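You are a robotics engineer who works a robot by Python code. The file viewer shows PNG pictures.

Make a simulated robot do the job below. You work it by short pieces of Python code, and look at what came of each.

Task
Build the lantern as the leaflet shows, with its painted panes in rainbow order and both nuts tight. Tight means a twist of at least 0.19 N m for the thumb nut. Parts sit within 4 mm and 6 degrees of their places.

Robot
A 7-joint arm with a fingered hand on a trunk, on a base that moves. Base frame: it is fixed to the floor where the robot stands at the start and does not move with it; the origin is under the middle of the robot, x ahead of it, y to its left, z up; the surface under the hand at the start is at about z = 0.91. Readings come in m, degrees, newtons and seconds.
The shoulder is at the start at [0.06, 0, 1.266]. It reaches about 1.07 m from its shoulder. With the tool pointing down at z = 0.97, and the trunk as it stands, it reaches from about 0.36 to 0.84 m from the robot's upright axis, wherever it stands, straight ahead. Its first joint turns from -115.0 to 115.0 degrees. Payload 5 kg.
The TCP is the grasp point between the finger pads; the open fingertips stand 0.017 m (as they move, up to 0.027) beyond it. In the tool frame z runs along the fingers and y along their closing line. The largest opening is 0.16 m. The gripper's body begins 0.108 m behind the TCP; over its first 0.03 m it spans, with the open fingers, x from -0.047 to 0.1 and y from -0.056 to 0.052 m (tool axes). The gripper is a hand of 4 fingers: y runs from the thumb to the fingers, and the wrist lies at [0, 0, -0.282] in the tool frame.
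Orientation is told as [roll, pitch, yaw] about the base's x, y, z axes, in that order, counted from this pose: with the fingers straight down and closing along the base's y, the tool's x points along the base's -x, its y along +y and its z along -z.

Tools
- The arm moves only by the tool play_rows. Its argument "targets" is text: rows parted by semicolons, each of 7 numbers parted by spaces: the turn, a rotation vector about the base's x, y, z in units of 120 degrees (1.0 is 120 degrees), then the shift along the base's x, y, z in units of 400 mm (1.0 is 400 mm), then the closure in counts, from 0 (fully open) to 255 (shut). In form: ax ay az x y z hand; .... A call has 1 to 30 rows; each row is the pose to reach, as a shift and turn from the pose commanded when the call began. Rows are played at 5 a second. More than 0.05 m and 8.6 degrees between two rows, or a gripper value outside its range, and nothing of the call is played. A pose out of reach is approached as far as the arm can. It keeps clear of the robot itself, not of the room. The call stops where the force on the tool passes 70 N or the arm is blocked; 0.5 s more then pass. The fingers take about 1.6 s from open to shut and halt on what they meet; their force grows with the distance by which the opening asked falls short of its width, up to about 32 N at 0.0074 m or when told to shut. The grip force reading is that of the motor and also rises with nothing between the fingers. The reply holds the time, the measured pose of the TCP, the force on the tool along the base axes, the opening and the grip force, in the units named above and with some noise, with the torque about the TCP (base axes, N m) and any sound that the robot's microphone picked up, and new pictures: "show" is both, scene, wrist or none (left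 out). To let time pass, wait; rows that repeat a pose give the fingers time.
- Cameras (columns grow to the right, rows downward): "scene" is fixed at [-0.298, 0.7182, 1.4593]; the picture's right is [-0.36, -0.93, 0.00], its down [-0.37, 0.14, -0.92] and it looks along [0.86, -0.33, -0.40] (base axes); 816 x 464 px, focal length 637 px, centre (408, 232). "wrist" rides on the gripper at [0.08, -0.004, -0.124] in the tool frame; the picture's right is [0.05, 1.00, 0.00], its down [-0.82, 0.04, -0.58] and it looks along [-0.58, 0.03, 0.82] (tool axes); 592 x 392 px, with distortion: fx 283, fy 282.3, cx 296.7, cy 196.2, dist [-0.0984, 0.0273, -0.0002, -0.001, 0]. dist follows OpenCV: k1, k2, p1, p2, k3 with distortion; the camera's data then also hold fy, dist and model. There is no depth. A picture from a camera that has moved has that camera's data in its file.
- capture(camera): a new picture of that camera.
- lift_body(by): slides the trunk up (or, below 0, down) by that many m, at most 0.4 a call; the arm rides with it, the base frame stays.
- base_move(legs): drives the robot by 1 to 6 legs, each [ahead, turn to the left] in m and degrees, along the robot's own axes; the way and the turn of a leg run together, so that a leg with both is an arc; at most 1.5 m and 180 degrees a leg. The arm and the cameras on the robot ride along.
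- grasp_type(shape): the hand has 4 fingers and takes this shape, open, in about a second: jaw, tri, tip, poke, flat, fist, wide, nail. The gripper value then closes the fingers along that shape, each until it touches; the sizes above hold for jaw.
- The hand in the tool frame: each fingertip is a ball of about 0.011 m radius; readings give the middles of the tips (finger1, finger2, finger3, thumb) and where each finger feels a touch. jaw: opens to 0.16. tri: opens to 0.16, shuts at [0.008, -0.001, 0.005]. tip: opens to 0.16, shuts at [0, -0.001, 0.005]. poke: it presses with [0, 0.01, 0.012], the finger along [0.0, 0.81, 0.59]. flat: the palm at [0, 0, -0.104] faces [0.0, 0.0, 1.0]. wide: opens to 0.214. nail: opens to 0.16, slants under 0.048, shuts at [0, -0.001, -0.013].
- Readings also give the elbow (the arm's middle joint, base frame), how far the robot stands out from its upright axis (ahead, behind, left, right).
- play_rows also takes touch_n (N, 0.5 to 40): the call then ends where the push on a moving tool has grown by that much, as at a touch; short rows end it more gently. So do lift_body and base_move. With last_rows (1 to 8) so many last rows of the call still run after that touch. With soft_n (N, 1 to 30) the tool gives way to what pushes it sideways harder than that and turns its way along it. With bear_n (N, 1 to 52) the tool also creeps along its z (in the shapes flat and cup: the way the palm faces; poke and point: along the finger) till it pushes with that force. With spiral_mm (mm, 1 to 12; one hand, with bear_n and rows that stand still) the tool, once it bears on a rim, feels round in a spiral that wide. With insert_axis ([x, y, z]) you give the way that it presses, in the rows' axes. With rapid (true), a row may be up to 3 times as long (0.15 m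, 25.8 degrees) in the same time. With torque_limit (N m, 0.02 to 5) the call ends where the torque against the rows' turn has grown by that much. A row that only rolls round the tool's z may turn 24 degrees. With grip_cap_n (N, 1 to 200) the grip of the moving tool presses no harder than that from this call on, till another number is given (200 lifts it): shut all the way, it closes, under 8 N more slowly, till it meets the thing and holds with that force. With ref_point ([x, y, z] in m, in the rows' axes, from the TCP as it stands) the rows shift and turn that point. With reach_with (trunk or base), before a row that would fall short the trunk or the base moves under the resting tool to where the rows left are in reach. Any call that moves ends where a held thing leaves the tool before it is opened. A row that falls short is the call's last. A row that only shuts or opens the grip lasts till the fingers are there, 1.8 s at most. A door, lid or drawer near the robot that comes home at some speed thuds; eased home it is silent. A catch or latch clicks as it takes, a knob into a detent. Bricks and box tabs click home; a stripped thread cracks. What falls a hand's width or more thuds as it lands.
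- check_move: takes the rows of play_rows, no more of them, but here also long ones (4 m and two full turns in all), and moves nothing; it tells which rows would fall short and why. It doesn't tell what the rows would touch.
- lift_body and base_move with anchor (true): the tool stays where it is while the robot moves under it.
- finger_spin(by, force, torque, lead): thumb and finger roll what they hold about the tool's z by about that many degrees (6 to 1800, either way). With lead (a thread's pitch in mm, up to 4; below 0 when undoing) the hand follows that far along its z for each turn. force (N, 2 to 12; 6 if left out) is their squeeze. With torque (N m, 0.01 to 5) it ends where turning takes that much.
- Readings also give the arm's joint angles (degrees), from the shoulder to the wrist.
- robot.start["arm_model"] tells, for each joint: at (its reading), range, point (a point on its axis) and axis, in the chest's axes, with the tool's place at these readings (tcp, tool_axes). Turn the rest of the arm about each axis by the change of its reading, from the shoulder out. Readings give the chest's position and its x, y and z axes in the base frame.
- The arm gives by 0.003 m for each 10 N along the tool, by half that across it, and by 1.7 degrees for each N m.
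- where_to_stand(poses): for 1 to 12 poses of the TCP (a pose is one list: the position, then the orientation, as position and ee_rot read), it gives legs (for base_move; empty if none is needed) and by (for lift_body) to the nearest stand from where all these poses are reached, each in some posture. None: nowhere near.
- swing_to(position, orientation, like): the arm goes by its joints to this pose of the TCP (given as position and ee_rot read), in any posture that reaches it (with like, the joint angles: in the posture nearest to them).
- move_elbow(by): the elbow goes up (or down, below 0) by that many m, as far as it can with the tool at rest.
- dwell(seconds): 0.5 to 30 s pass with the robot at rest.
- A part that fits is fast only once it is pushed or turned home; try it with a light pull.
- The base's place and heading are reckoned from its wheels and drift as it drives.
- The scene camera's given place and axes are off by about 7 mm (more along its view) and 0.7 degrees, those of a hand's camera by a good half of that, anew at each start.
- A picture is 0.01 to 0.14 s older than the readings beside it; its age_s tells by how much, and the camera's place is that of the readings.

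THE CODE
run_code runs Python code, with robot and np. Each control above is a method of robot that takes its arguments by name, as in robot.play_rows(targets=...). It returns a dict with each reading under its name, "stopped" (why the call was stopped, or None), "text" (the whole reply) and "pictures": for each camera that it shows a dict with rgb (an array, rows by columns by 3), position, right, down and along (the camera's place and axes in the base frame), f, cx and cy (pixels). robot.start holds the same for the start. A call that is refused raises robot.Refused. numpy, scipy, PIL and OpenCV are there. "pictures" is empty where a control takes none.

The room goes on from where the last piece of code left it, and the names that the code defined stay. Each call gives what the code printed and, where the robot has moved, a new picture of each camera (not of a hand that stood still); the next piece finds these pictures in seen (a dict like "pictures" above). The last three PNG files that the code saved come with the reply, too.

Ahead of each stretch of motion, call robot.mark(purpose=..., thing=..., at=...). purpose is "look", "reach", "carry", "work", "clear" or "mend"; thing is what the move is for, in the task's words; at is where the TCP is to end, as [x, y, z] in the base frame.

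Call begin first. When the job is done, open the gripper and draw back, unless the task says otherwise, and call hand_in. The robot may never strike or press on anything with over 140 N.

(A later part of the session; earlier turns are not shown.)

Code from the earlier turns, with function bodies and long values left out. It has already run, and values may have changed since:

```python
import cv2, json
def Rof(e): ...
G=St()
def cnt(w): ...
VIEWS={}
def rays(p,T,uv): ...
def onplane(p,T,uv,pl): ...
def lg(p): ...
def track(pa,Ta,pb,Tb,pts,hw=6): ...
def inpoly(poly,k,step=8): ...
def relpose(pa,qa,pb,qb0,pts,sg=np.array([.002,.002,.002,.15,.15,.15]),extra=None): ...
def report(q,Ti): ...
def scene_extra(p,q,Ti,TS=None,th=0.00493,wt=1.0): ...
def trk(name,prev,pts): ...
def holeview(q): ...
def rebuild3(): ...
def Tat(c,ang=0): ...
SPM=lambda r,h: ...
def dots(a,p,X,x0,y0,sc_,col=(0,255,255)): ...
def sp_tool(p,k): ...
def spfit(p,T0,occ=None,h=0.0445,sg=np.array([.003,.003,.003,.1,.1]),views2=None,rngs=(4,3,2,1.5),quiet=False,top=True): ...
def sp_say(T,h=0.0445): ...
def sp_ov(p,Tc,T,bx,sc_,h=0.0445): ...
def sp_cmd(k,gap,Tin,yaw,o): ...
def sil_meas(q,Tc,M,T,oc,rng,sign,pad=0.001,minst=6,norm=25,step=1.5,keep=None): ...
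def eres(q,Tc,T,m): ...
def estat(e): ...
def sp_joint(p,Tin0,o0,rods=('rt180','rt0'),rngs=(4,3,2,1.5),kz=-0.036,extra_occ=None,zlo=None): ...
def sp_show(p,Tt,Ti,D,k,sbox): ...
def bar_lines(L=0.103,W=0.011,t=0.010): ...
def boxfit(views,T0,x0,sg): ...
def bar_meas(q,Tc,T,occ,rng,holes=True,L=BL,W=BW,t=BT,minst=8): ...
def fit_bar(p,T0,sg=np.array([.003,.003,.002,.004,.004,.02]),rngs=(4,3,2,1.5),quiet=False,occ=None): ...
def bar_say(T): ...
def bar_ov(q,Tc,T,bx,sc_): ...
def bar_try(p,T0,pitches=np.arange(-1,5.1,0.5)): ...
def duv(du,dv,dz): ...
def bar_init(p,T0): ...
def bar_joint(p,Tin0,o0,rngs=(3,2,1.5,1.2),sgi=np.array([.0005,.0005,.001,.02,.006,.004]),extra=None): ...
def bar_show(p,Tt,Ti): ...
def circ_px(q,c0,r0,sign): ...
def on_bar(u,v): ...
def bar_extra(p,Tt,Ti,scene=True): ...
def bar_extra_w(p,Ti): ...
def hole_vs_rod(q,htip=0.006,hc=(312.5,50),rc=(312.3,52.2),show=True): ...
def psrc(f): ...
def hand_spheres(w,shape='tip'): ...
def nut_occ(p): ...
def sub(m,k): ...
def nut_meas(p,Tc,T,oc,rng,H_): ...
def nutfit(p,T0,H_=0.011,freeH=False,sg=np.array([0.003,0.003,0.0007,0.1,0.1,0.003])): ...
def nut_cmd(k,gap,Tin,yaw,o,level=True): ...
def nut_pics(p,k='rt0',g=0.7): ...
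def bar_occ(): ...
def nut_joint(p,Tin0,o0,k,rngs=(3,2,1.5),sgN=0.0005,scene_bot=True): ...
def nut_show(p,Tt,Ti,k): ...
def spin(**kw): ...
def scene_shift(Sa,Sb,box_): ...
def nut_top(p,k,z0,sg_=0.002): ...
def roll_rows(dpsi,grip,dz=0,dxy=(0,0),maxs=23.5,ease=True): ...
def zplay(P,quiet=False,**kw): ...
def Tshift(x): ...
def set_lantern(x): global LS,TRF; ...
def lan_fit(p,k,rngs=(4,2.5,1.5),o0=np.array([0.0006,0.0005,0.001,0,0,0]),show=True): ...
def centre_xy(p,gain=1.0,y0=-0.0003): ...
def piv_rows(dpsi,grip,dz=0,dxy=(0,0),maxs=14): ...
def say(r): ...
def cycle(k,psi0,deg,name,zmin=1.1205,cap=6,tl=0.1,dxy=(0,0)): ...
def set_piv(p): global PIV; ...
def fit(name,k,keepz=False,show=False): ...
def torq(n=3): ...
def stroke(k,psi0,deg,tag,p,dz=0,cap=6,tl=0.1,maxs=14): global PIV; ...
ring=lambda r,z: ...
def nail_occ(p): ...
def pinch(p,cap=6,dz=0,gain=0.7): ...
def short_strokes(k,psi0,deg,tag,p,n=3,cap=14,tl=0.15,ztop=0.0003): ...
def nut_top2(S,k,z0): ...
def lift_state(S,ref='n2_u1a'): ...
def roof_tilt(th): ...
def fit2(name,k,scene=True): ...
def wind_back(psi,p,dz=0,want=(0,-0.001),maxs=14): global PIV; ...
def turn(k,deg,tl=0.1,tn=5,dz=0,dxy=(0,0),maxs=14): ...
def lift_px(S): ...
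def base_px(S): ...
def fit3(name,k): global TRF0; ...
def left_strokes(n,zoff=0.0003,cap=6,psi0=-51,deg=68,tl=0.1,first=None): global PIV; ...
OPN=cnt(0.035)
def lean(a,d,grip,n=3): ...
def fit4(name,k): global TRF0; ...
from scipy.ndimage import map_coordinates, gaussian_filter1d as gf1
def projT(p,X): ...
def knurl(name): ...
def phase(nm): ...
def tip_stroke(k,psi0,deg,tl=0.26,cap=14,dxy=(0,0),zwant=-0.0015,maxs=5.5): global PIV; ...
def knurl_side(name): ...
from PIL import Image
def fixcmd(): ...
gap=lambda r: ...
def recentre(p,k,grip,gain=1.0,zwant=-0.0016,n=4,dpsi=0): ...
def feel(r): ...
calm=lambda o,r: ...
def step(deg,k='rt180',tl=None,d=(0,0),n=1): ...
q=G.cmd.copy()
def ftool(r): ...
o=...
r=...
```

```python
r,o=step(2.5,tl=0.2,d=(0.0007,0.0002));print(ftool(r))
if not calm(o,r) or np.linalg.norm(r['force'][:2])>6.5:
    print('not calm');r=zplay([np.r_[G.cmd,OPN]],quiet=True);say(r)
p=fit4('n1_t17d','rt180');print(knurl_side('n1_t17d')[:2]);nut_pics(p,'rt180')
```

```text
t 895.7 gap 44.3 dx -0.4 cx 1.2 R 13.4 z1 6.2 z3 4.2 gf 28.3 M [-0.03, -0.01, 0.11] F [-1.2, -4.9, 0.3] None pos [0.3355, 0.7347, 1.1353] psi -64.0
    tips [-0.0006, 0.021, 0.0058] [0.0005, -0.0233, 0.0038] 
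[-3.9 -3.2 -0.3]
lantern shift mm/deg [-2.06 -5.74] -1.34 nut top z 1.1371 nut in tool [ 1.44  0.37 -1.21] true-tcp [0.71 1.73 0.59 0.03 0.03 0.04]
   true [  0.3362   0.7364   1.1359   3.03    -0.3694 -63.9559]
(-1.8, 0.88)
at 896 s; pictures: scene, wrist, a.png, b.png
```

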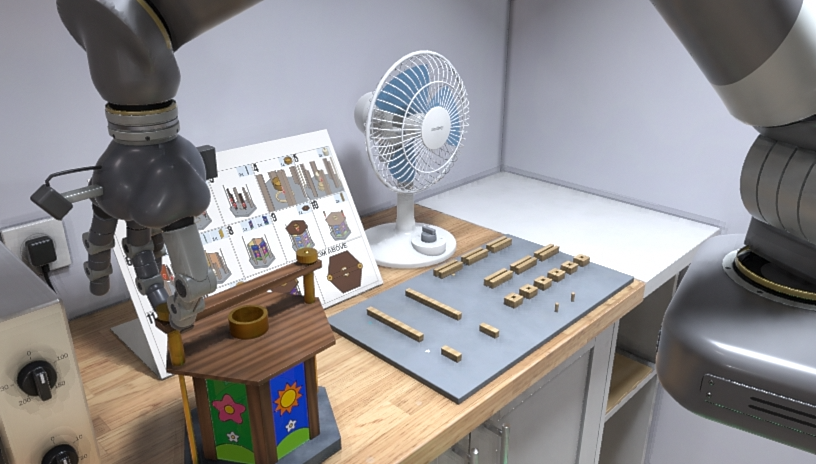

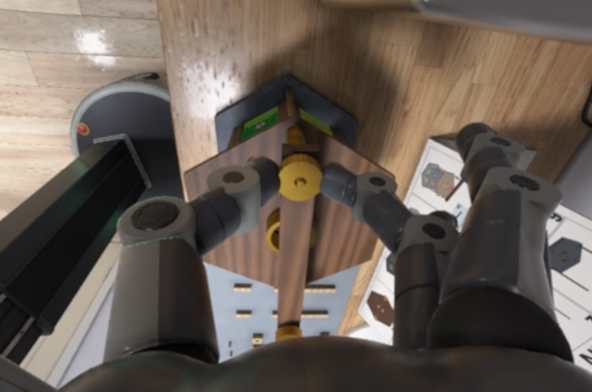

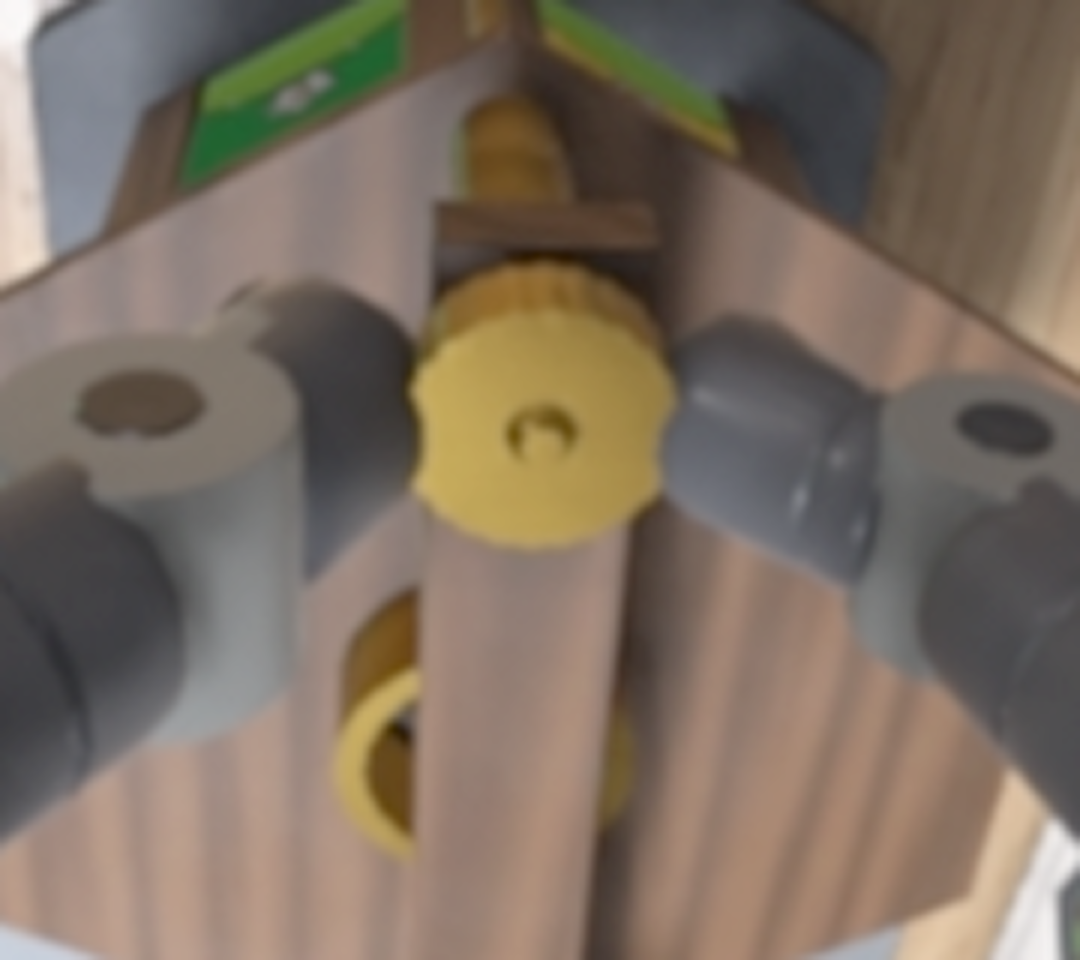

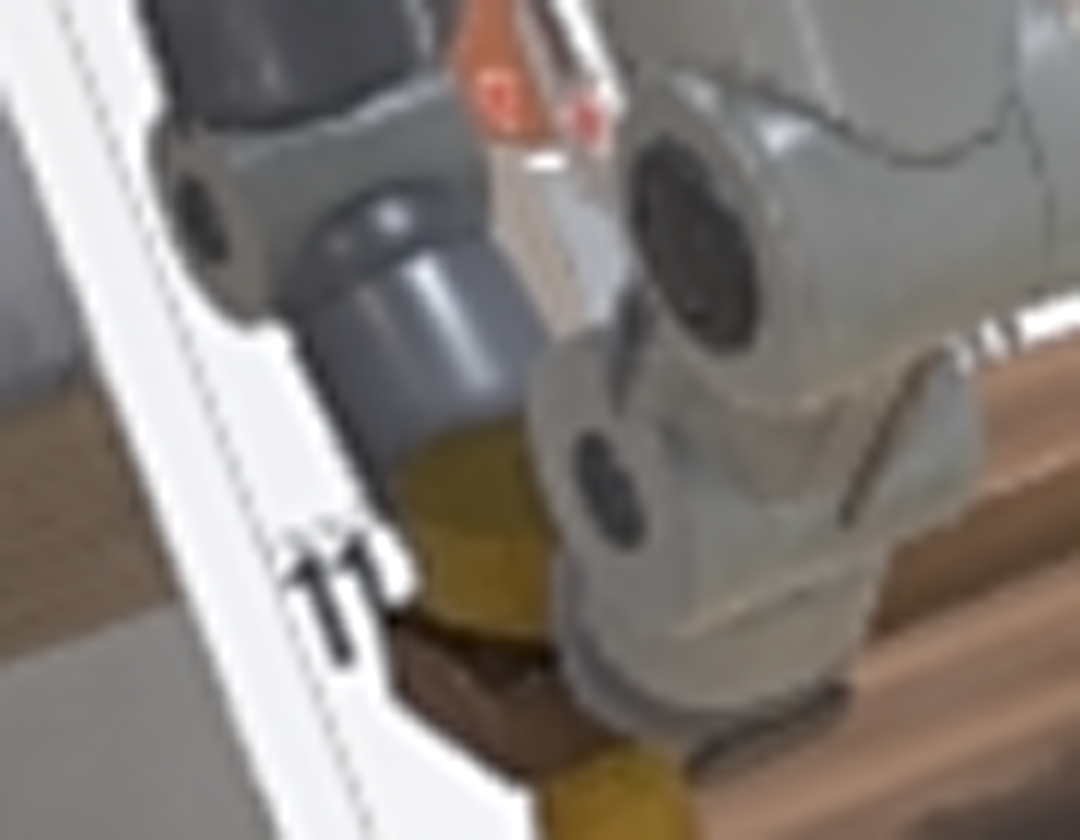

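```python
for i in range(3):
    r=robot.dwell(seconds=0.5);G.last=r;o=feel(r);print(ftool(r),r['fingertips'][1],r['fingertips'][3])
    if not calm(o,r) or np.linalg.norm(r['force'][:2])>7: print('not calm');r=zplay([np.r_[G.cmd,OPN]],quiet=True);say(r);break
p=fit4('n1_t17e','rt180');print(knurl_side('n1_t17e')[:2])
# finger deflection from the wrist pictures
def fshift(a,b,box):
    x0,y0,x1,y1=box;A=cv2.cvtColor(VIEWS[a]['rgb'],cv2.COLOR_RGB2GRAY).astype(np.float32);B=cv2.cvtColor(VIEWS[b]['rgb'],cv2.COLOR_RGB2GRAY).astype(np.float32)
    M=np.float32([[1,0,x0],[0,1,y0]])
    cc,M=cv2.findTransformECC(A[y0:y1,x0:x1],B,M,cv2.MOTION_TRANSLATION,(3,100,1e-6),None,3);return round(float(M[0,2]-x0),2),round(float(M[1,2]-y0),2),round(cc,3)
for a,b in [('n1_t17b','n1_t17c'),('n1_t17b','n1_t17d'),('n1_t17b','n1_t17e'),('n1_t16b','n1_t16c'),('n1_t16b','n1_t16d'),('n1_t6','n1_t7')]:
    print(a,b,'thumb',fshift(a,b,(218,168,250,190)),'finger',fshift(a,b,(358,172,390,192)))
```

```text
t 896.2 gap 44.3 dx -0.4 cx 0.7 R 13.1 z1 6.0 z3 3.8 gf 28.4 M [0.01, -0.03, 0.1] F [-0.8, -4.0, -0.4] [-1.06, -4.11, -0.31] pos [0.3355, 0.7347, 1.1354] psi -64.3
[-3.2 -2.7  0.3] [-0.0006, 0.021, 0.0058] [0.0005, -0.0233, 0.0038]
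   t 896.7 gap 44.3 dx 0.1 cx 1.3 R 13.3 z1 6.3 z3 3.2 gf 27.9 M [-0.02, 0.0, 0.17] F [-1.3, -4.2, 0.5] [-0.34, -3.78, -0.34] pos [0.3355, 0.7346, 1.1354] psi -64.3
[-3.3 -1.9  0.3] [-0.0006, 0.021, 0.0058] [0.0005, -0.0233, 0.0038]
   t 897.2 gap 44.3 dx 0.1 cx 1.4 R 13.4 z1 6.0 z3 4.1 gf 27.7 M [0.0, -0.05, 0.12] F [-0.9, -4.5, -0.1] [-0.95, -4.05, 0.47] pos [0.3355, 0.7346, 1.1354] psi -64.3
[-3.2 -2.6 -0.5] [-0.0006, 0.021, 0.0058] [0.0005, -0.0233, 0.0038]
lantern shift mm/deg [-2.07 -5.68] -1.14 nut top z 1.1370 nut in tool [ 1.44  0.38 -1.08] true-tcp [ 0.4   1.73  0.53 -0.02 -0.03  0.01]
   true [  0.3359   0.7363   1.1359   3.1813  -0.4327 -64.2894]
(-1.5, 0.76)
n1_t17b n1_t17c thumb (0.82, 0.39, 0.999) finger (0.35, -0.27, 0.972)
n1_t17b n1_t17d thumb (0.77, 0.38, 0.998) finger (0.3, -0.03, 0.875)
n1_t17b n1_t17e thumb (0.68, 0.39, 0.998) finger (0.16, 0.11, 0.896)
n1_t16b n1_t16c thumb (0.9, -0.09, 0.999) finger (-0.76, -0.11, 0.988)
n1_t16b n1_t16d thumb (0.92, -0.07, 0.999) finger (0.03, -0.18, 0.874)
n1_t6 n1_t7 thumb (0.39, 0.23, 0.971) finger (1.05, -0.33, 0.824)
at 897 s; pictures: scene, wrist
```

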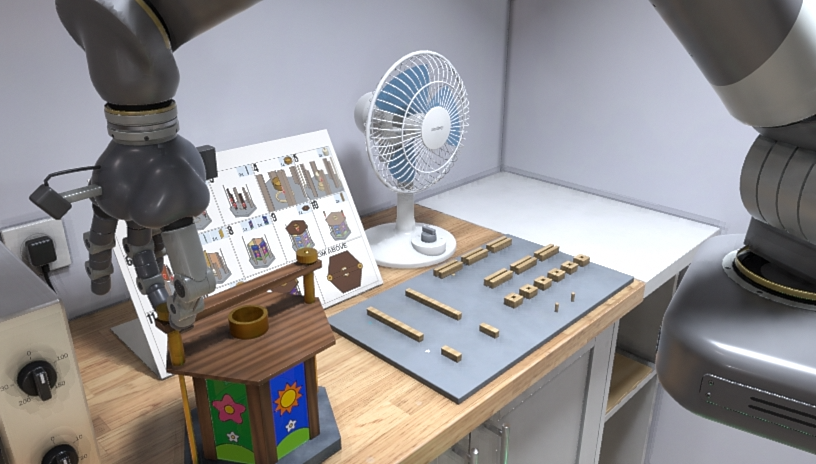

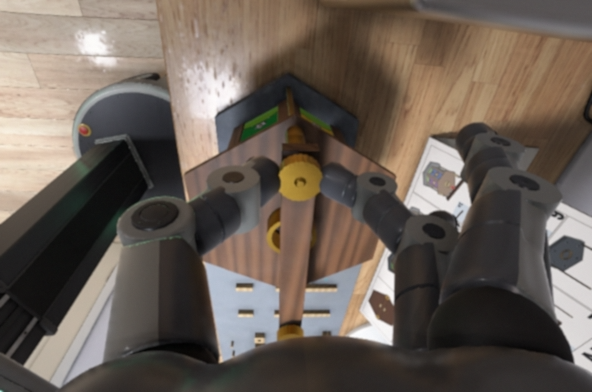

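```python
r=zplay([np.r_[G.cmd,cnt(0.033)]],quiet=True)
q=G.cmd.copy();q[5]=-60.2
r=zplay([np.r_[(G.cmd+q)/2,cnt(0.033)],np.r_[q,cnt(0.033)]],quiet=True);say(r)
p=fit4('n1_t18a','rt180');print(knurl_side('n1_t18a')[:2],G.cmd)
```

```text
t 900.4 pos [0.3341, 0.7372, 1.1359] rot [3.4, -0.2, -59.8] F [-0.7, -0.2, -0.1] Mz [0.0, -0.04, -0.02] w 0.0321 gf 0.1 q [-50.8, 38.5, -24.7, 79.5, -6.1, 73.8, 10.5]  
lantern shift mm/deg [-2.04 -5.91] -0.96 nut top z 1.1371 nut in tool [-0.14 -0.16 -0.42] true-tcp [ 1.32  0.42  0.83  0.03 -0.08  0.06]
   true [  0.3354   0.7376   1.1367   3.4267  -0.2779 -59.7368]
(-1.7, 0.71) [  0.33305175   0.74250864   1.13785619   0.           0.
 -60.2       ]
at 900 s; pictures: scene, wrist
```

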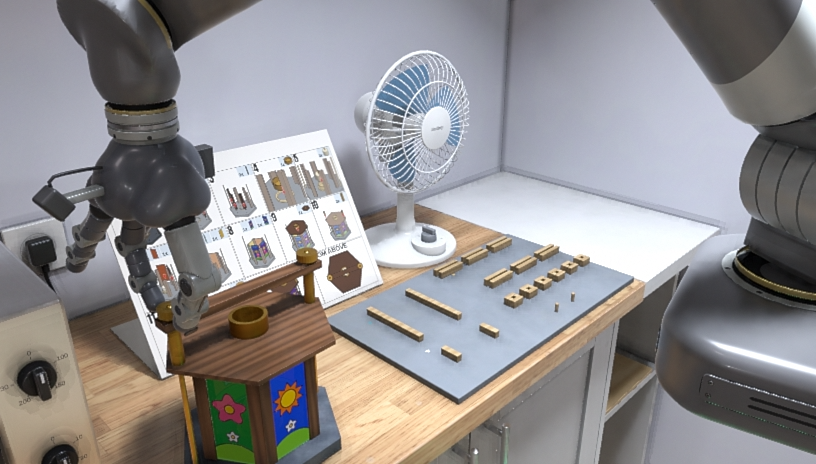

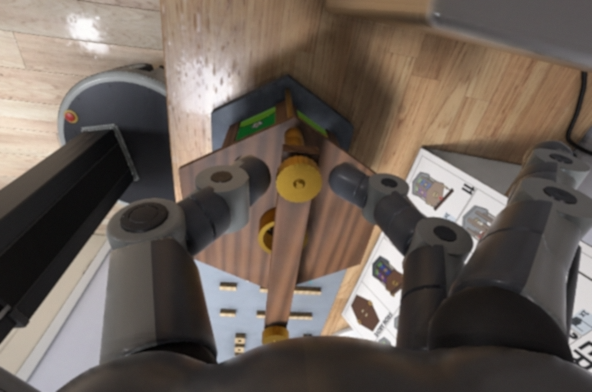

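```python
PIV=np.array([0,0,0])
q=G.cmd.copy();q[5]-=0.7
r=zplay([np.r_[q,cnt(0.033)],np.r_[q,255]],quiet=True,grip_cap_n=6);o=feel(r);print(ftool(r))
if calm(o,r):
    r=zplay([np.r_[G.cmd,255]]*3,quiet=True,grip_cap_n=28);o=feel(r);print(ftool(r))
    if calm(o,r):
        r,o=step(1.5);print(ftool(r))
if not calm(o,r) or np.linalg.norm(r['force'][:2])>6.5:
    print('not calm');r=zplay([np.r_[G.cmd,OPN]],quiet=True);say(r)
p=fit4('n1_t18b','rt180');print(knurl_side('n1_t18b')[:2])
```

```text
t 901.9 gap 44.3 dx -0.6 cx 0.2 R 13.2 z1 5.9 z3 4.4 gf 6.0 M [0.0, 0.04, 0.07] F [-0.1, 0.9, 0.2] None pos [0.3341, 0.737, 1.1357] psi -60.2
[ 0.8  0.4 -0.2]
   t 903.3 gap 41.3 dx -1.0 cx -0.2 R 12.7 z1 6.0 z3 3.9 gf 28.5 M [0.0, 0.0, 0.13] F [-0.6, 2.0, -0.2] [-0.15, 0.43, 0.19] pos [0.3338, 0.7369, 1.1356] psi -60.1
[ 0.4  0.1 -0.2]
   t 903.9 gap 41.3 dx -1.0 cx -0.6 R 13.6 z1 4.9 z3 3.9 gf 28.3 M [-0.04, 0.0, 0.13] F [-2.4, -0.1, -0.4] None pos [0.3339, 0.737, 1.1355] psi -61.8
    tips [-0.0005, 0.0185, 0.0059] [0.0, -0.0228, 0.003] 
[ 1.  -2.2  0.4]
lantern shift mm/deg [-2.  -5.9] -1.09 nut top z 1.1376 nut in tool [ 0.    0.2  -0.85] true-tcp [ 1.54  0.45  1.28 -0.01  0.03  0.03]
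   true [  0.3354   0.7375   1.1368   3.3918  -0.1698 -61.7656]
(-1.9, 0.87)
at 904 s; pictures: scene, wrist
```

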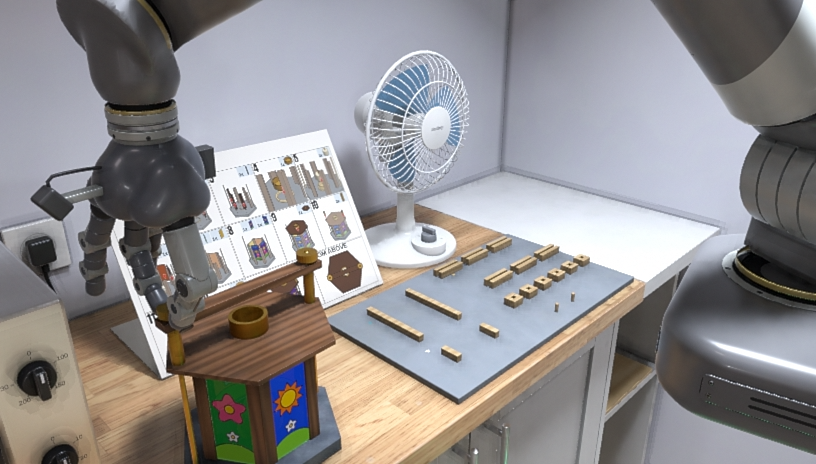

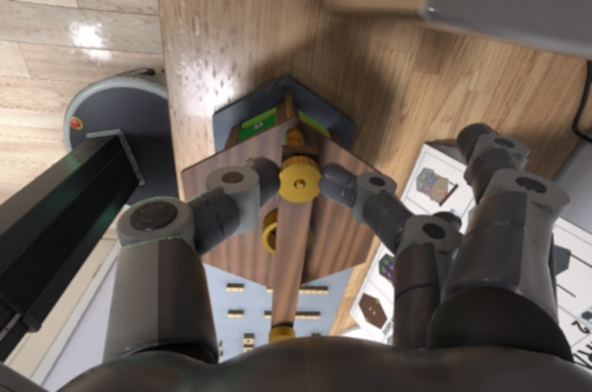

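```python
for i in range(2):
    r=robot.dwell(seconds=0.5);G.last=r;o=feel(r);print(ftool(r))
if calm(o,r):
    r,o=step(2.4,tl=0.08,n=2);print(ftool(r))
    if calm(o,r):
        r=robot.dwell(seconds=0.5);G.last=r;o=feel(r);print(ftool(r))
if not calm(o,r) or np.linalg.norm(r['force'][:2])>6.5:
    print('not calm');r=zplay([np.r_[G.cmd,OPN]],quiet=True);say(r)
p=fit4('n1_t18c','rt180');print(knurl_side('n1_t18c')[:2])
for a,b in [('n1_t18b','n1_t18c')]:
    print(a,b,'thumb',fshift(a,b,(218,168,250,190)),'finger',fshift(a,b,(358,172,390,192)))
```

```text
t 904.4 gap 41.3 dx -0.2 cx -0.5 R 12.6 z1 6.2 z3 4.0 gf 28.0 M [0.04, 0.03, 0.13] F [-2.3, -1.0, -0.3] [-2.34, -0.27, -0.23] pos [0.3339, 0.737, 1.1355] psi -61.8
[ 0.9 -2.2  0.2]
   t 904.9 gap 41.3 dx -0.5 cx -0.8 R 13.0 z1 6.3 z3 4.4 gf 27.9 M [0.01, -0.01, 0.13] F [-2.4, -1.5, -0.2] [-3.06, -0.52, 0.16] pos [0.3339, 0.737, 1.1355] psi -61.8
[ 1.  -2.9 -0.2]
   t 905.4 gap 41.3 dx -0.5 cx -0.6 R 12.8 z1 6.1 z3 4.9 gf 28.6 M [0.07, 0.02, 0.14] F [-1.6, 0.6, 0.3] None pos [0.334, 0.7369, 1.1357] psi -63.7
    tips [-0.0005, 0.0185, 0.0059] [0.0, -0.0228, 0.003] 
[ 1.2 -1.2 -0.3]
   t 905.9 gap 41.3 dx -0.1 cx -0.1 R 13.3 z1 6.2 z3 4.3 gf 28.2 M [0.0, 0.01, 0.12] F [-3.2, -0.2, 0.9] [-2.93, 0.04, -0.15] pos [0.334, 0.7369, 1.1355] psi -64.1
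[ 1.3 -2.6  0.2]
lantern shift mm/deg [-2.02 -5.86] -1.11 nut top z 1.1376 nut in tool [ 0.15  0.15 -0.88] true-tcp [ 1.56  0.5   1.21 -0.01  0.01  0.04]
   true [  0.3356   0.7374   1.1367   3.3905  -0.195  -64.0648]
(-2.2, 0.92)
n1_t18b n1_t18c thumb (-0.01, -0.0, 0.999) finger (0.77, -0.22, 0.877)
at 906 s; pictures: scene, wrist
```

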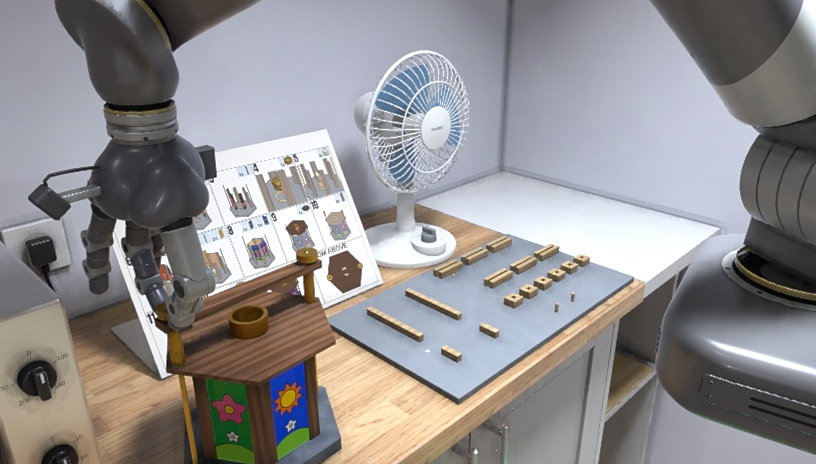

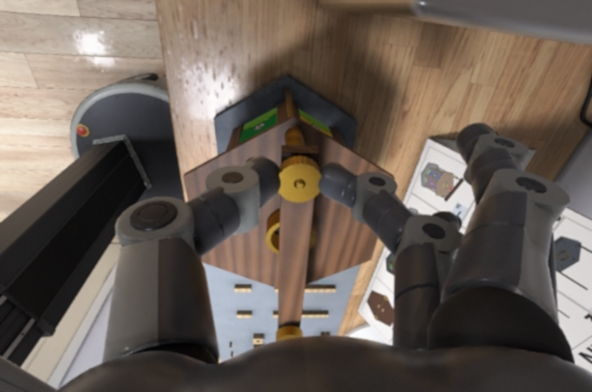

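```python
ims=[]
for nm in ['n1_t18a','n1_t18b','n1_t18c']:
    c=VIEWS[nm]['rgb'][145:215,225:385];im=cv2.resize((255*(c/255.)**0.65).astype(np.uint8),None,fx=8,fy=8,interpolation=cv2.INTER_CUBIC)
    for y in range(0,560,80): im[y,:]=(im[y,:]*0.6+100).astype(np.uint8)
    for x in range(0,1280,80): im[:,x]=(im[:,x]*0.6+100).astype(np.uint8)
    ims.append(im)
Image.fromarray(np.vstack(ims)).save('a.png')
for nm in ['n1_t16a','n1_t16d','n1_t17a','n1_t17e','n1_t18a','n1_t18b','n1_t18c']:
    a,b,I=knurl_side(nm);print(nm,round(VIEWS[nm]['true'][5],1),a,b,phase(nm))
print('finger tip',fshift('n1_t18b','n1_t18c',(326,168,350,196)),'knurl band',fshift('n1_t18b','n1_t18c',(284,160,314,166)))
print('finger tip 17',fshift('n1_t17b','n1_t17e',(326,168,350,196)))
```

```text
n1_t16a -60.7 -1.0 0.71 (-2.5, 80)
n1_t16d -64.7 -1.2 0.9 (-3.7, 88)
n1_t17a -60.4 -1.5 0.92 (-3.7, 78)
n1_t17e -64.3 -1.5 0.76 (-4.7, 59)
n1_t18a -59.7 -1.7 0.71 (-3.7, 62)
n1_t18b -61.8 -1.9 0.87 (-4.6, 35)
n1_t18c -64.1 -2.2 0.92 (-6.0, 37)
finger tip (0.06, 0.17, 0.991) knurl band (0.92, -0.46, 0.955)
finger tip 17 (-0.05, 0.61, 0.95)
at 906 s; pictures: a.png
```

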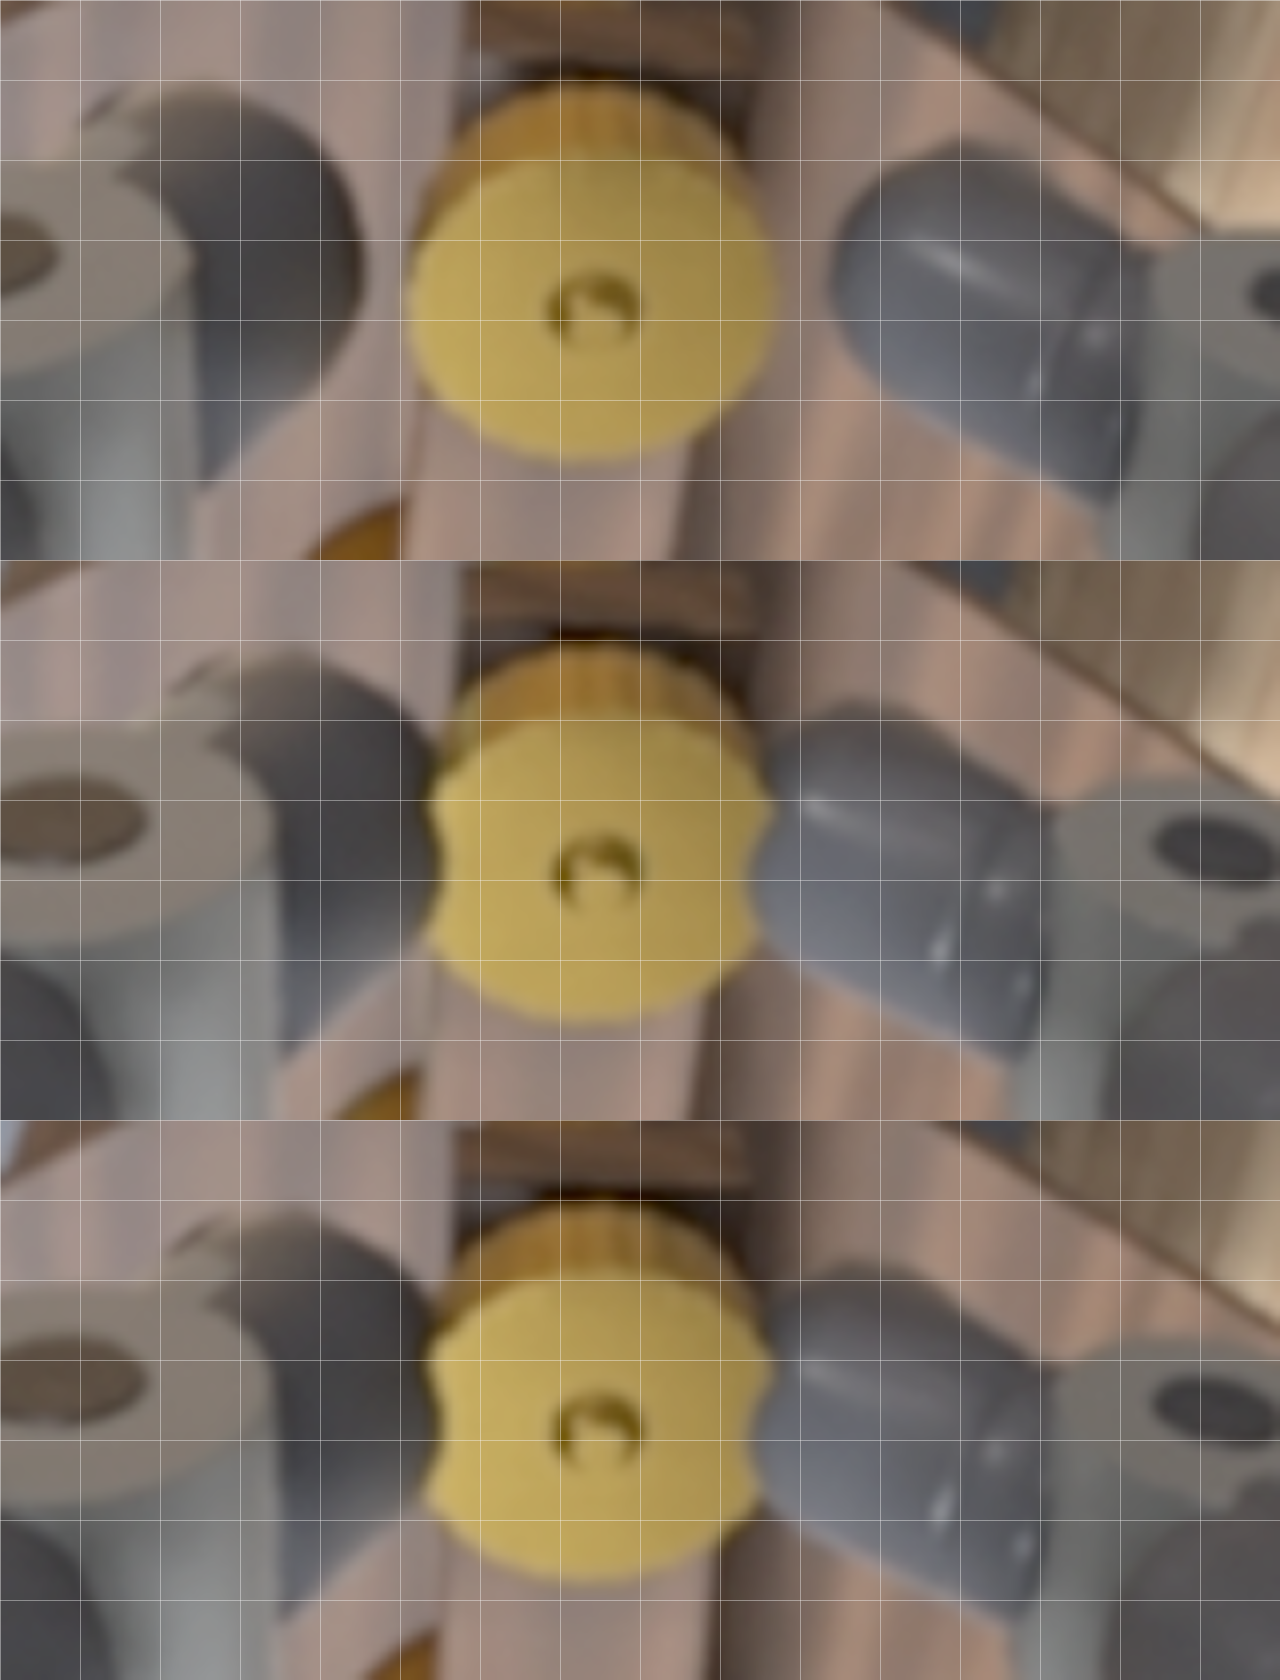

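```python
def strip(name,c0=115,half=45):
    p=VIEWS[name];R=Rof(p['true'][3:6]);g=p['rgb'].astype(float)[...,:2].sum(-1)
    an=np.radians(c0+np.arange(-half,half+.1,0.5));I=[]
    for z in np.linspace(-0.0015,-0.0075,13):
        X=(R.T@np.c_[0.0128*np.cos(an),0.0128*np.sin(an),0*an+z].T).T+p['nut'];uv=projT(p,X);I.append(map_coordinates(g,[uv[:,1],uv[:,0]],order=3))
    I=np.log(np.array(I));I=I-gf1(I,14,axis=1,mode='nearest');return I
rows=[]
for nm in ['n1_t16a','n1_t16b','n1_t16d','n1_t17a','n1_t17b','n1_t17e','n1_t18a','n1_t18b','n1_t18c']:
    I=strip(nm);im=cv2.resize(np.clip(128+I*1500,0,255).astype(np.uint8),None,fx=7,fy=6,interpolation=cv2.INTER_CUBIC)
    s=I.mean(0);pl=np.full((70,im.shape[1]),255,np.uint8)
    cv2.polylines(pl,[np.c_[np.arange(len(s))*7+3,35-s*450].astype(np.int32)],False,0,1);cv2.putText(pl,nm+' %.1f'%VIEWS[nm]['true'][5],(2,14),0,0.5,0,1)
    for x in range(3,pl.shape[1],210): pl[:,x]=160
    rows+=[im,pl]
Image.fromarray(np.vstack(rows)).save('a.png')
```

```text
at 906 s; pictures: a.png
```

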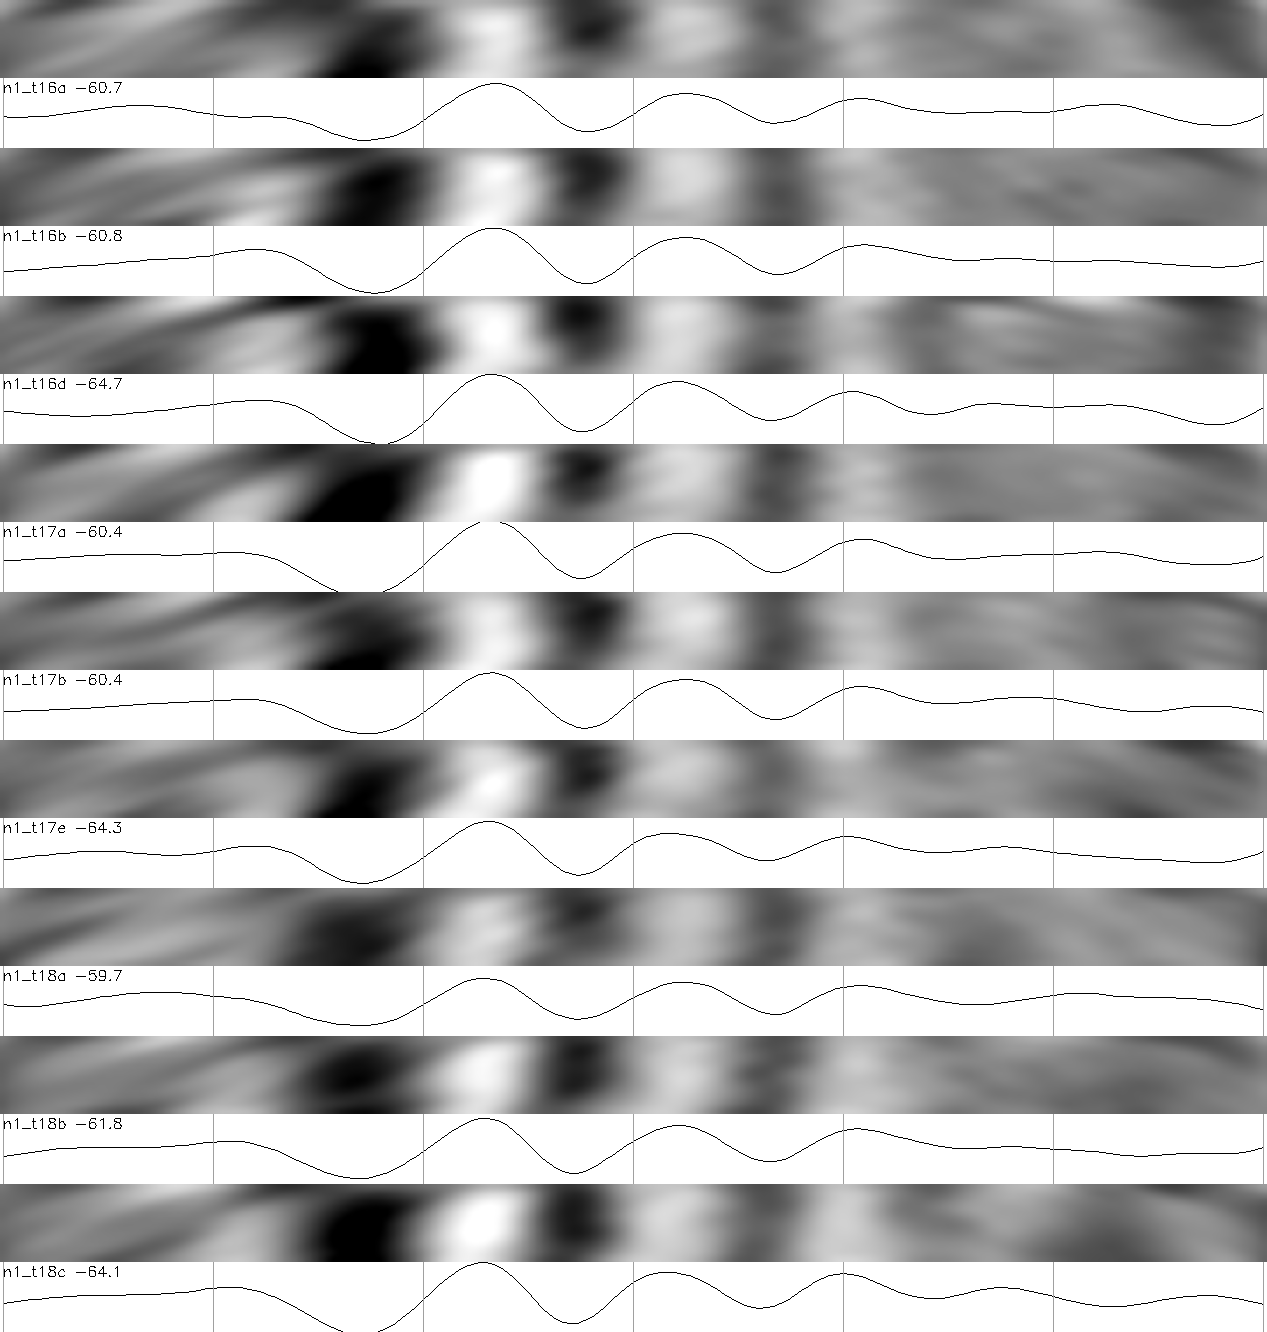

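```python
print(G.cmd)
r,o=step(-(G.cmd[5]*-1-60.7),n=3);print(ftool(r))
if calm(o,r):
    r=robot.dwell(seconds=0.5);G.last=r;o=feel(r);print(ftool(r))
if not calm(o,r) or np.linalg.norm(r['force'][:2])>6.5:
    print('not calm');r=zplay([np.r_[G.cmd,OPN]],quiet=True);say(r)
p=fit4('n1_t18d','rt180');print(knurl_side('n1_t18d')[:2],G.cmd)
```

```text
[  0.33305175   0.74250864   1.13785619   0.           0.
 -64.8       ]
   t 906.8 gap 41.3 dx -1.1 cx -0.2 R 13.0 z1 6.3 z3 4.3 gf 27.5 M [0.03, -0.02, 0.08] F [-2.3, 1.5, -0.3] None pos [0.334, 0.7368, 1.1355] psi -60.3
    tips [-0.0005, 0.0185, 0.0059] [0.0, -0.0228, 0.003] 
[ 2.4 -1.3  0.3]
   t 907.3 gap 41.3 dx -1.1 cx -0.3 R 12.3 z1 5.2 z3 4.3 gf 27.7 M [0.02, -0.01, 0.11] F [-2.7, 1.4, 0.6] [-2.31, 1.83, -0.16] pos [0.334, 0.7369, 1.1355] psi -60.1
[ 2.7 -1.1  0.2]
lantern shift mm/deg [-2.03 -5.89] -1.08 nut top z 1.1377 nut in tool [ 0.13  0.16 -0.76] true-tcp [ 1.48  0.45  1.44  0.01 -0.07  0.05]
   true [  0.3355   0.7373   1.1369   3.3114  -0.0651 -60.0473]
(-2.4, 0.68) [  0.33305175   0.74250864   1.13785619   0.           0.
 -60.7       ]
at 907 s; pictures: scene, wrist
```

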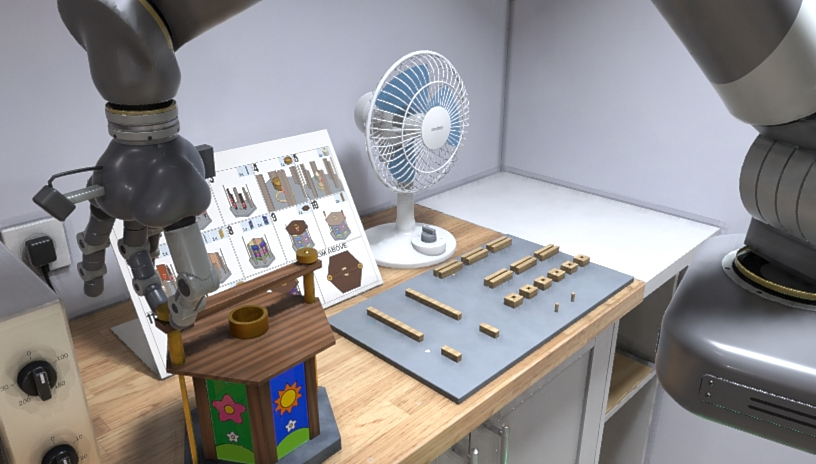

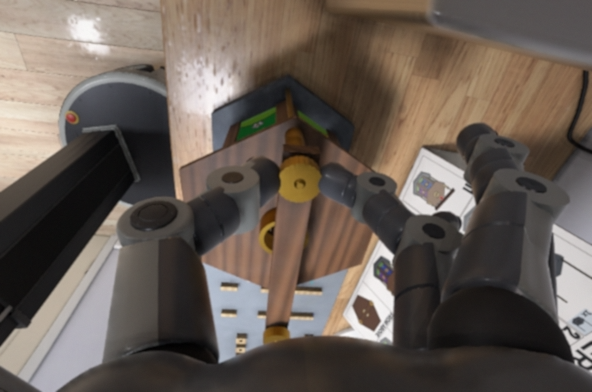

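```python
r,o=step(3.6,tl=0.135,n=12);print(ftool(r));print(r['text'][:600])
if not calm(o,r) or np.linalg.norm(r['force'][:2])>6.5:
    print('not calm');r=zplay([np.r_[G.cmd,OPN]],quiet=True);say(r)
p=fit4('n1_t18e','rt180');print(knurl_side('n1_t18e')[:2],G.cmd)
```

```text
t 909.8 gap 41.3 dx -0.3 cx -0.4 R 12.7 z1 5.8 z3 3.9 gf 27.8 M [0.01, -0.02, 0.13] F [-2.6, 0.1, -0.1] None pos [0.3339, 0.737, 1.1355] psi -63.4
    tips [-0.0005, 0.0185, 0.0059] [0.0, -0.0228, 0.003] 
[ 1.3 -2.3  0.1]
time: 909.8
position: [0.3339, 0.737, 1.1355]
ee_rot: [3.4, -0.2, -63.4]
force: [-2.6, 0.1, -0.1]
torque: [0.01, -0.02, 0.13]
grip_width: 0.0211
finger_force: 27.8
shape: tip
fingertips: [[0.0295, 0.0947, 0.0032], [-0.0005, 0.0185, 0.0059], [-0.0299, 0.0973, 0.0043], [0.0, -0.0228, 0.003]]
touch: [-, [-0.0007, 0.0117, 0.0058], -, [-0.0001, -0.0137, 0.0039]]
joint angles: [-51.1, 38.8, -25.3, 79.2, -5.9, 74.3, 13.7]
elbow: [0.1424, 0.4023, 1.5448]
joints allow a turn about the tool's z of: [240.0, -210.0]
trunk travel left (down, up): [-0.875, 0.115]
robot x, y, heading: [0.063, 0.0944, 36.5]
s
lantern shift mm/deg [-2.03 -5.88] -1.13 nut top z 1.1374 nut in tool [ 0.    0.14 -0.75] true-tcp [ 1.61  0.52  1.14 -0.   -0.    0.05]
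   true [  0.3355   0.7375   1.1366   3.3957  -0.2009 -63.3529]
(-2.3, 0.86) [  0.33305175   0.74250864   1.13785619   0.           0.
 -64.3       ]
at 910 s; pictures: scene, wrist
```

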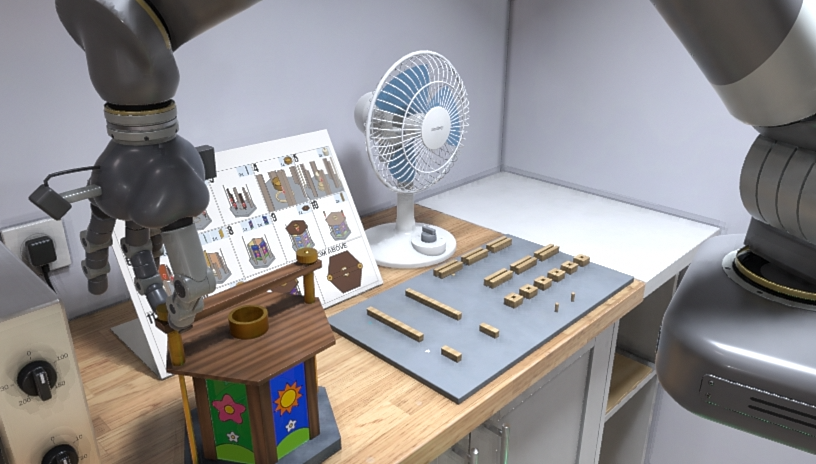

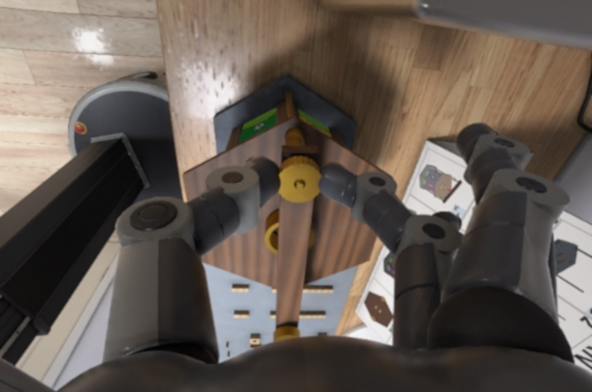

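```python
r,o=step(4,tl=0.14,n=4);print(ftool(r))
if calm(o,r) and np.linalg.norm(r['force'][:2])<6.5:
    r=robot.dwell(seconds=0.5);G.last=r;o=feel(r);print(ftool(r))
if not calm(o,r) or np.linalg.norm(r['force'][:2])>6.5:
    print('not calm');r=zplay([np.r_[G.cmd,OPN]],quiet=True);say(r)
p=fit4('n1_t18f','rt180');print(knurl_side('n1_t18f')[:2],G.cmd)
print('thumb',fshift('n1_t18d','n1_t18f',(218,168,250,190)),'finger tip',fshift('n1_t18d','n1_t18f',(326,168,350,196)))
```

```text
t 910.8 gap 41.3 dx 0.8 cx 0.6 R 13.2 z1 5.6 z3 3.8 gf 28.2 M [0.03, 0.03, 0.12] F [-3.3, 1.5, -0.2] None pos [0.3351, 0.7355, 1.1339] psi -67.4
    tips [-0.0005, 0.0185, 0.0059] [0.0, -0.0228, 0.003] 
[ 2.7 -2.5  0.2]
   t 911.3 gap 41.3 dx 0.3 cx 0.2 R 12.5 z1 5.7 z3 3.5 gf 28.8 M [0.03, 0.0, 0.15] F [-3.4, 0.3, 1.3] [-3.65, 0.49, 0.1] pos [0.3351, 0.7354, 1.1338] psi -67.5
[ 1.8 -3.2 -0.1]
lantern shift mm/deg [-2.08 -5.6 ] -1.28 nut top z 1.1369 nut in tool [ 0.83  0.08 -1.23] true-tcp [ 0.96  1.78  1.83  0.01 -0.08  0.01]
   true [  0.3361   0.7372   1.1356   3.2125  -0.3757 -67.4887]
(-2.1, 0.89) [  0.33305175   0.74250864   1.13785619   0.           0.
 -68.3       ]
thumb (-0.17, -0.06, 0.998) finger tip (0.01, 0.51, 0.951)
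at 911 s; pictures: scene, wrist
```

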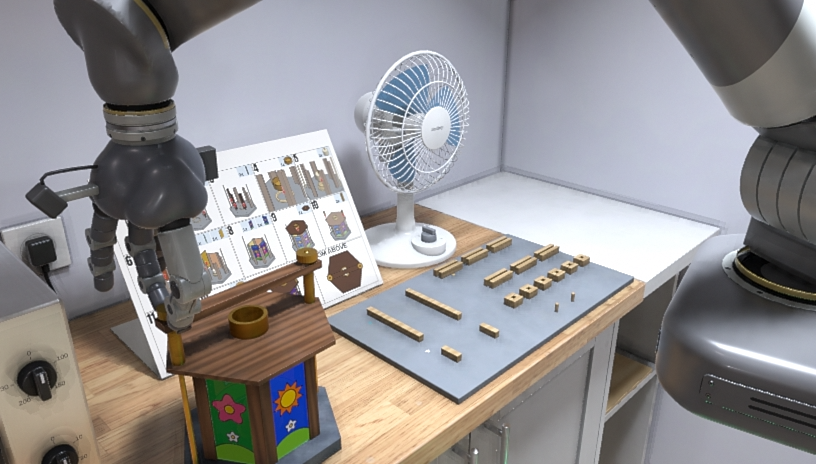

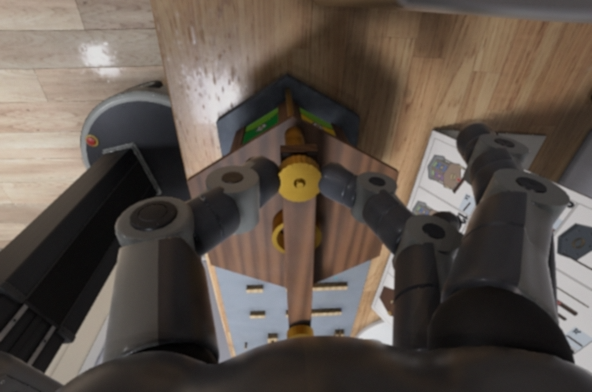

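```python
r=zplay([np.r_[G.cmd,255]]*2,quiet=True,grip_cap_n=17);o=feel(r);print(ftool(r))
if calm(o,r) and np.linalg.norm(r['force'][:2])<6:
    r,o=step(4,tl=0.14,n=4);print(ftool(r))
    if calm(o,r) and np.linalg.norm(r['force'][:2])<6:
        r=robot.dwell(seconds=0.5);G.last=r;o=feel(r);print(ftool(r))
if not calm(o,r) or np.linalg.norm(r['force'][:2])>6.5:
    print('not calm');r=zplay([np.r_[G.cmd,OPN]],quiet=True);say(r)
p=fit4('n1_t18g','rt180');print(knurl_side('n1_t18g')[:2],G.cmd)
print('thumb',fshift('n1_t18d','n1_t18g',(218,168,250,190)),'finger tip',fshift('n1_t18d','n1_t18g',(326,168,350,196)))
```

```text
t 912.2 gap 41.0 dx 0.7 cx 0.9 R 13.2 z1 5.5 z3 4.6 gf 17.5 M [-0.02, 0.05, 0.12] F [-2.9, 1.4, 0.5] [-3.49, 0.3, -0.23] pos [0.3354, 0.7355, 1.1341] psi -67.5
[ 1.6 -3.1  0.2]
   t 913.3 gap 42.2 dx 0.9 cx 0.9 R 13.3 z1 6.2 z3 4.2 gf 16.5 M [-0.01, 0.01, 0.04] F [-2.4, -1.5, -0.8] None pos [0.3351, 0.7352, 1.1365] psi -71.5
    tips [-0.0005, 0.0185, 0.0059] [0.0003, -0.0237, 0.004] 
[-0.7 -2.8  0.8]
   t 913.8 gap 42.2 dx 1.2 cx 1.1 R 12.8 z1 5.5 z3 4.4 gf 17.4 M [0.0, 0.0, 0.11] F [-2.2, -0.5, 0.3] [-1.88, -1.56, -0.19] pos [0.3352, 0.7352, 1.1365] psi -71.5
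[-0.9 -2.3  0.2]
lantern shift mm/deg [-2.01 -5.83] -1.13 nut top z 1.1377 nut in tool [ 1.41 -0.3  -0.44] true-tcp [ 1.17  1.18  0.82 -0.03  0.04  0.02]
   true [ 3.36400e-01  7.36400e-01  1.13730e+00  2.96950e+00 -6.22000e-02
 -7.14793e+01]
(-2.0, 0.94) [  0.33305175   0.74250864   1.13785619   0.           0.
 -72.3       ]
thumb (-1.15, -0.34, 0.996) finger tip (-0.56, 0.72, 0.908)
at 914 s; pictures: scene, wrist
```

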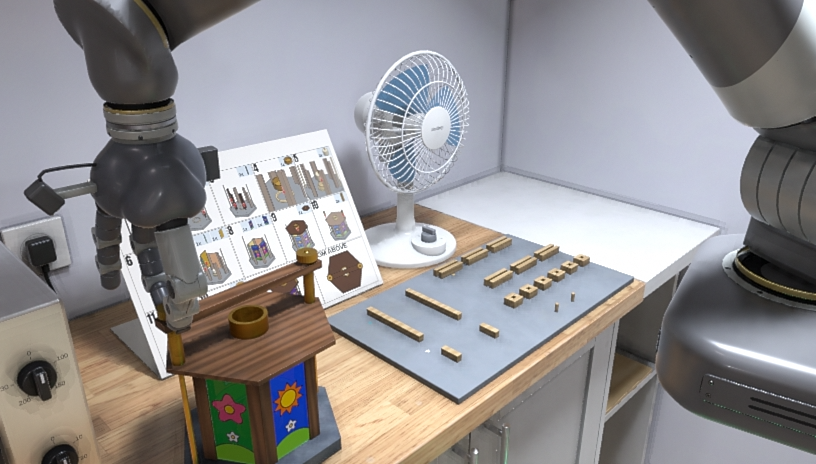

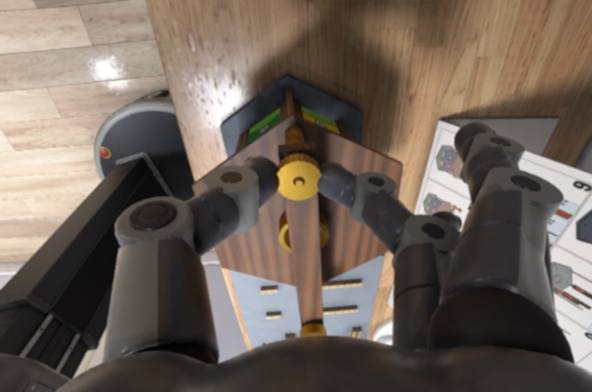

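```python
PIV=np.array([0,0,0])
r=zplay([np.r_[G.cmd,OPN]],quiet=True)
r=zplay(piv_rows(-55.2-G.cmd[5],OPN,0.0008,(0,0),maxs=7),quiet=True);say(r)
p=fit4('n1_t19a','rt180');print(knurl_side('n1_t19a')[:2],G.cmd)
```

```text
t 917.0 pos [0.336, 0.7374, 1.1386] rot [3.2, -0.2, -54.7] F [0.7, -0.3, 0.5] Mz [0.0, 0.0, 0.0] w 0.0348 gf 0.0 q [-49.3, 38.1, -22.7, 79.2, -7.2, 74.1, 5.8]  
lantern shift mm/deg [-2.04 -5.95] -1.07 nut top z 1.1371 nut in tool [ 0.04 -0.41  2.17] true-tcp [-0.25  0.19  0.74 -0.02 -0.12  0.08]
   true [  0.3358   0.7376   1.1393   3.1839  -0.3238 -54.6249]
(-2.1, 0.68) [  0.33305175   0.74250864   1.13865619   0.           0.
 -55.2       ]
at 917 s; pictures: scene, wrist
```

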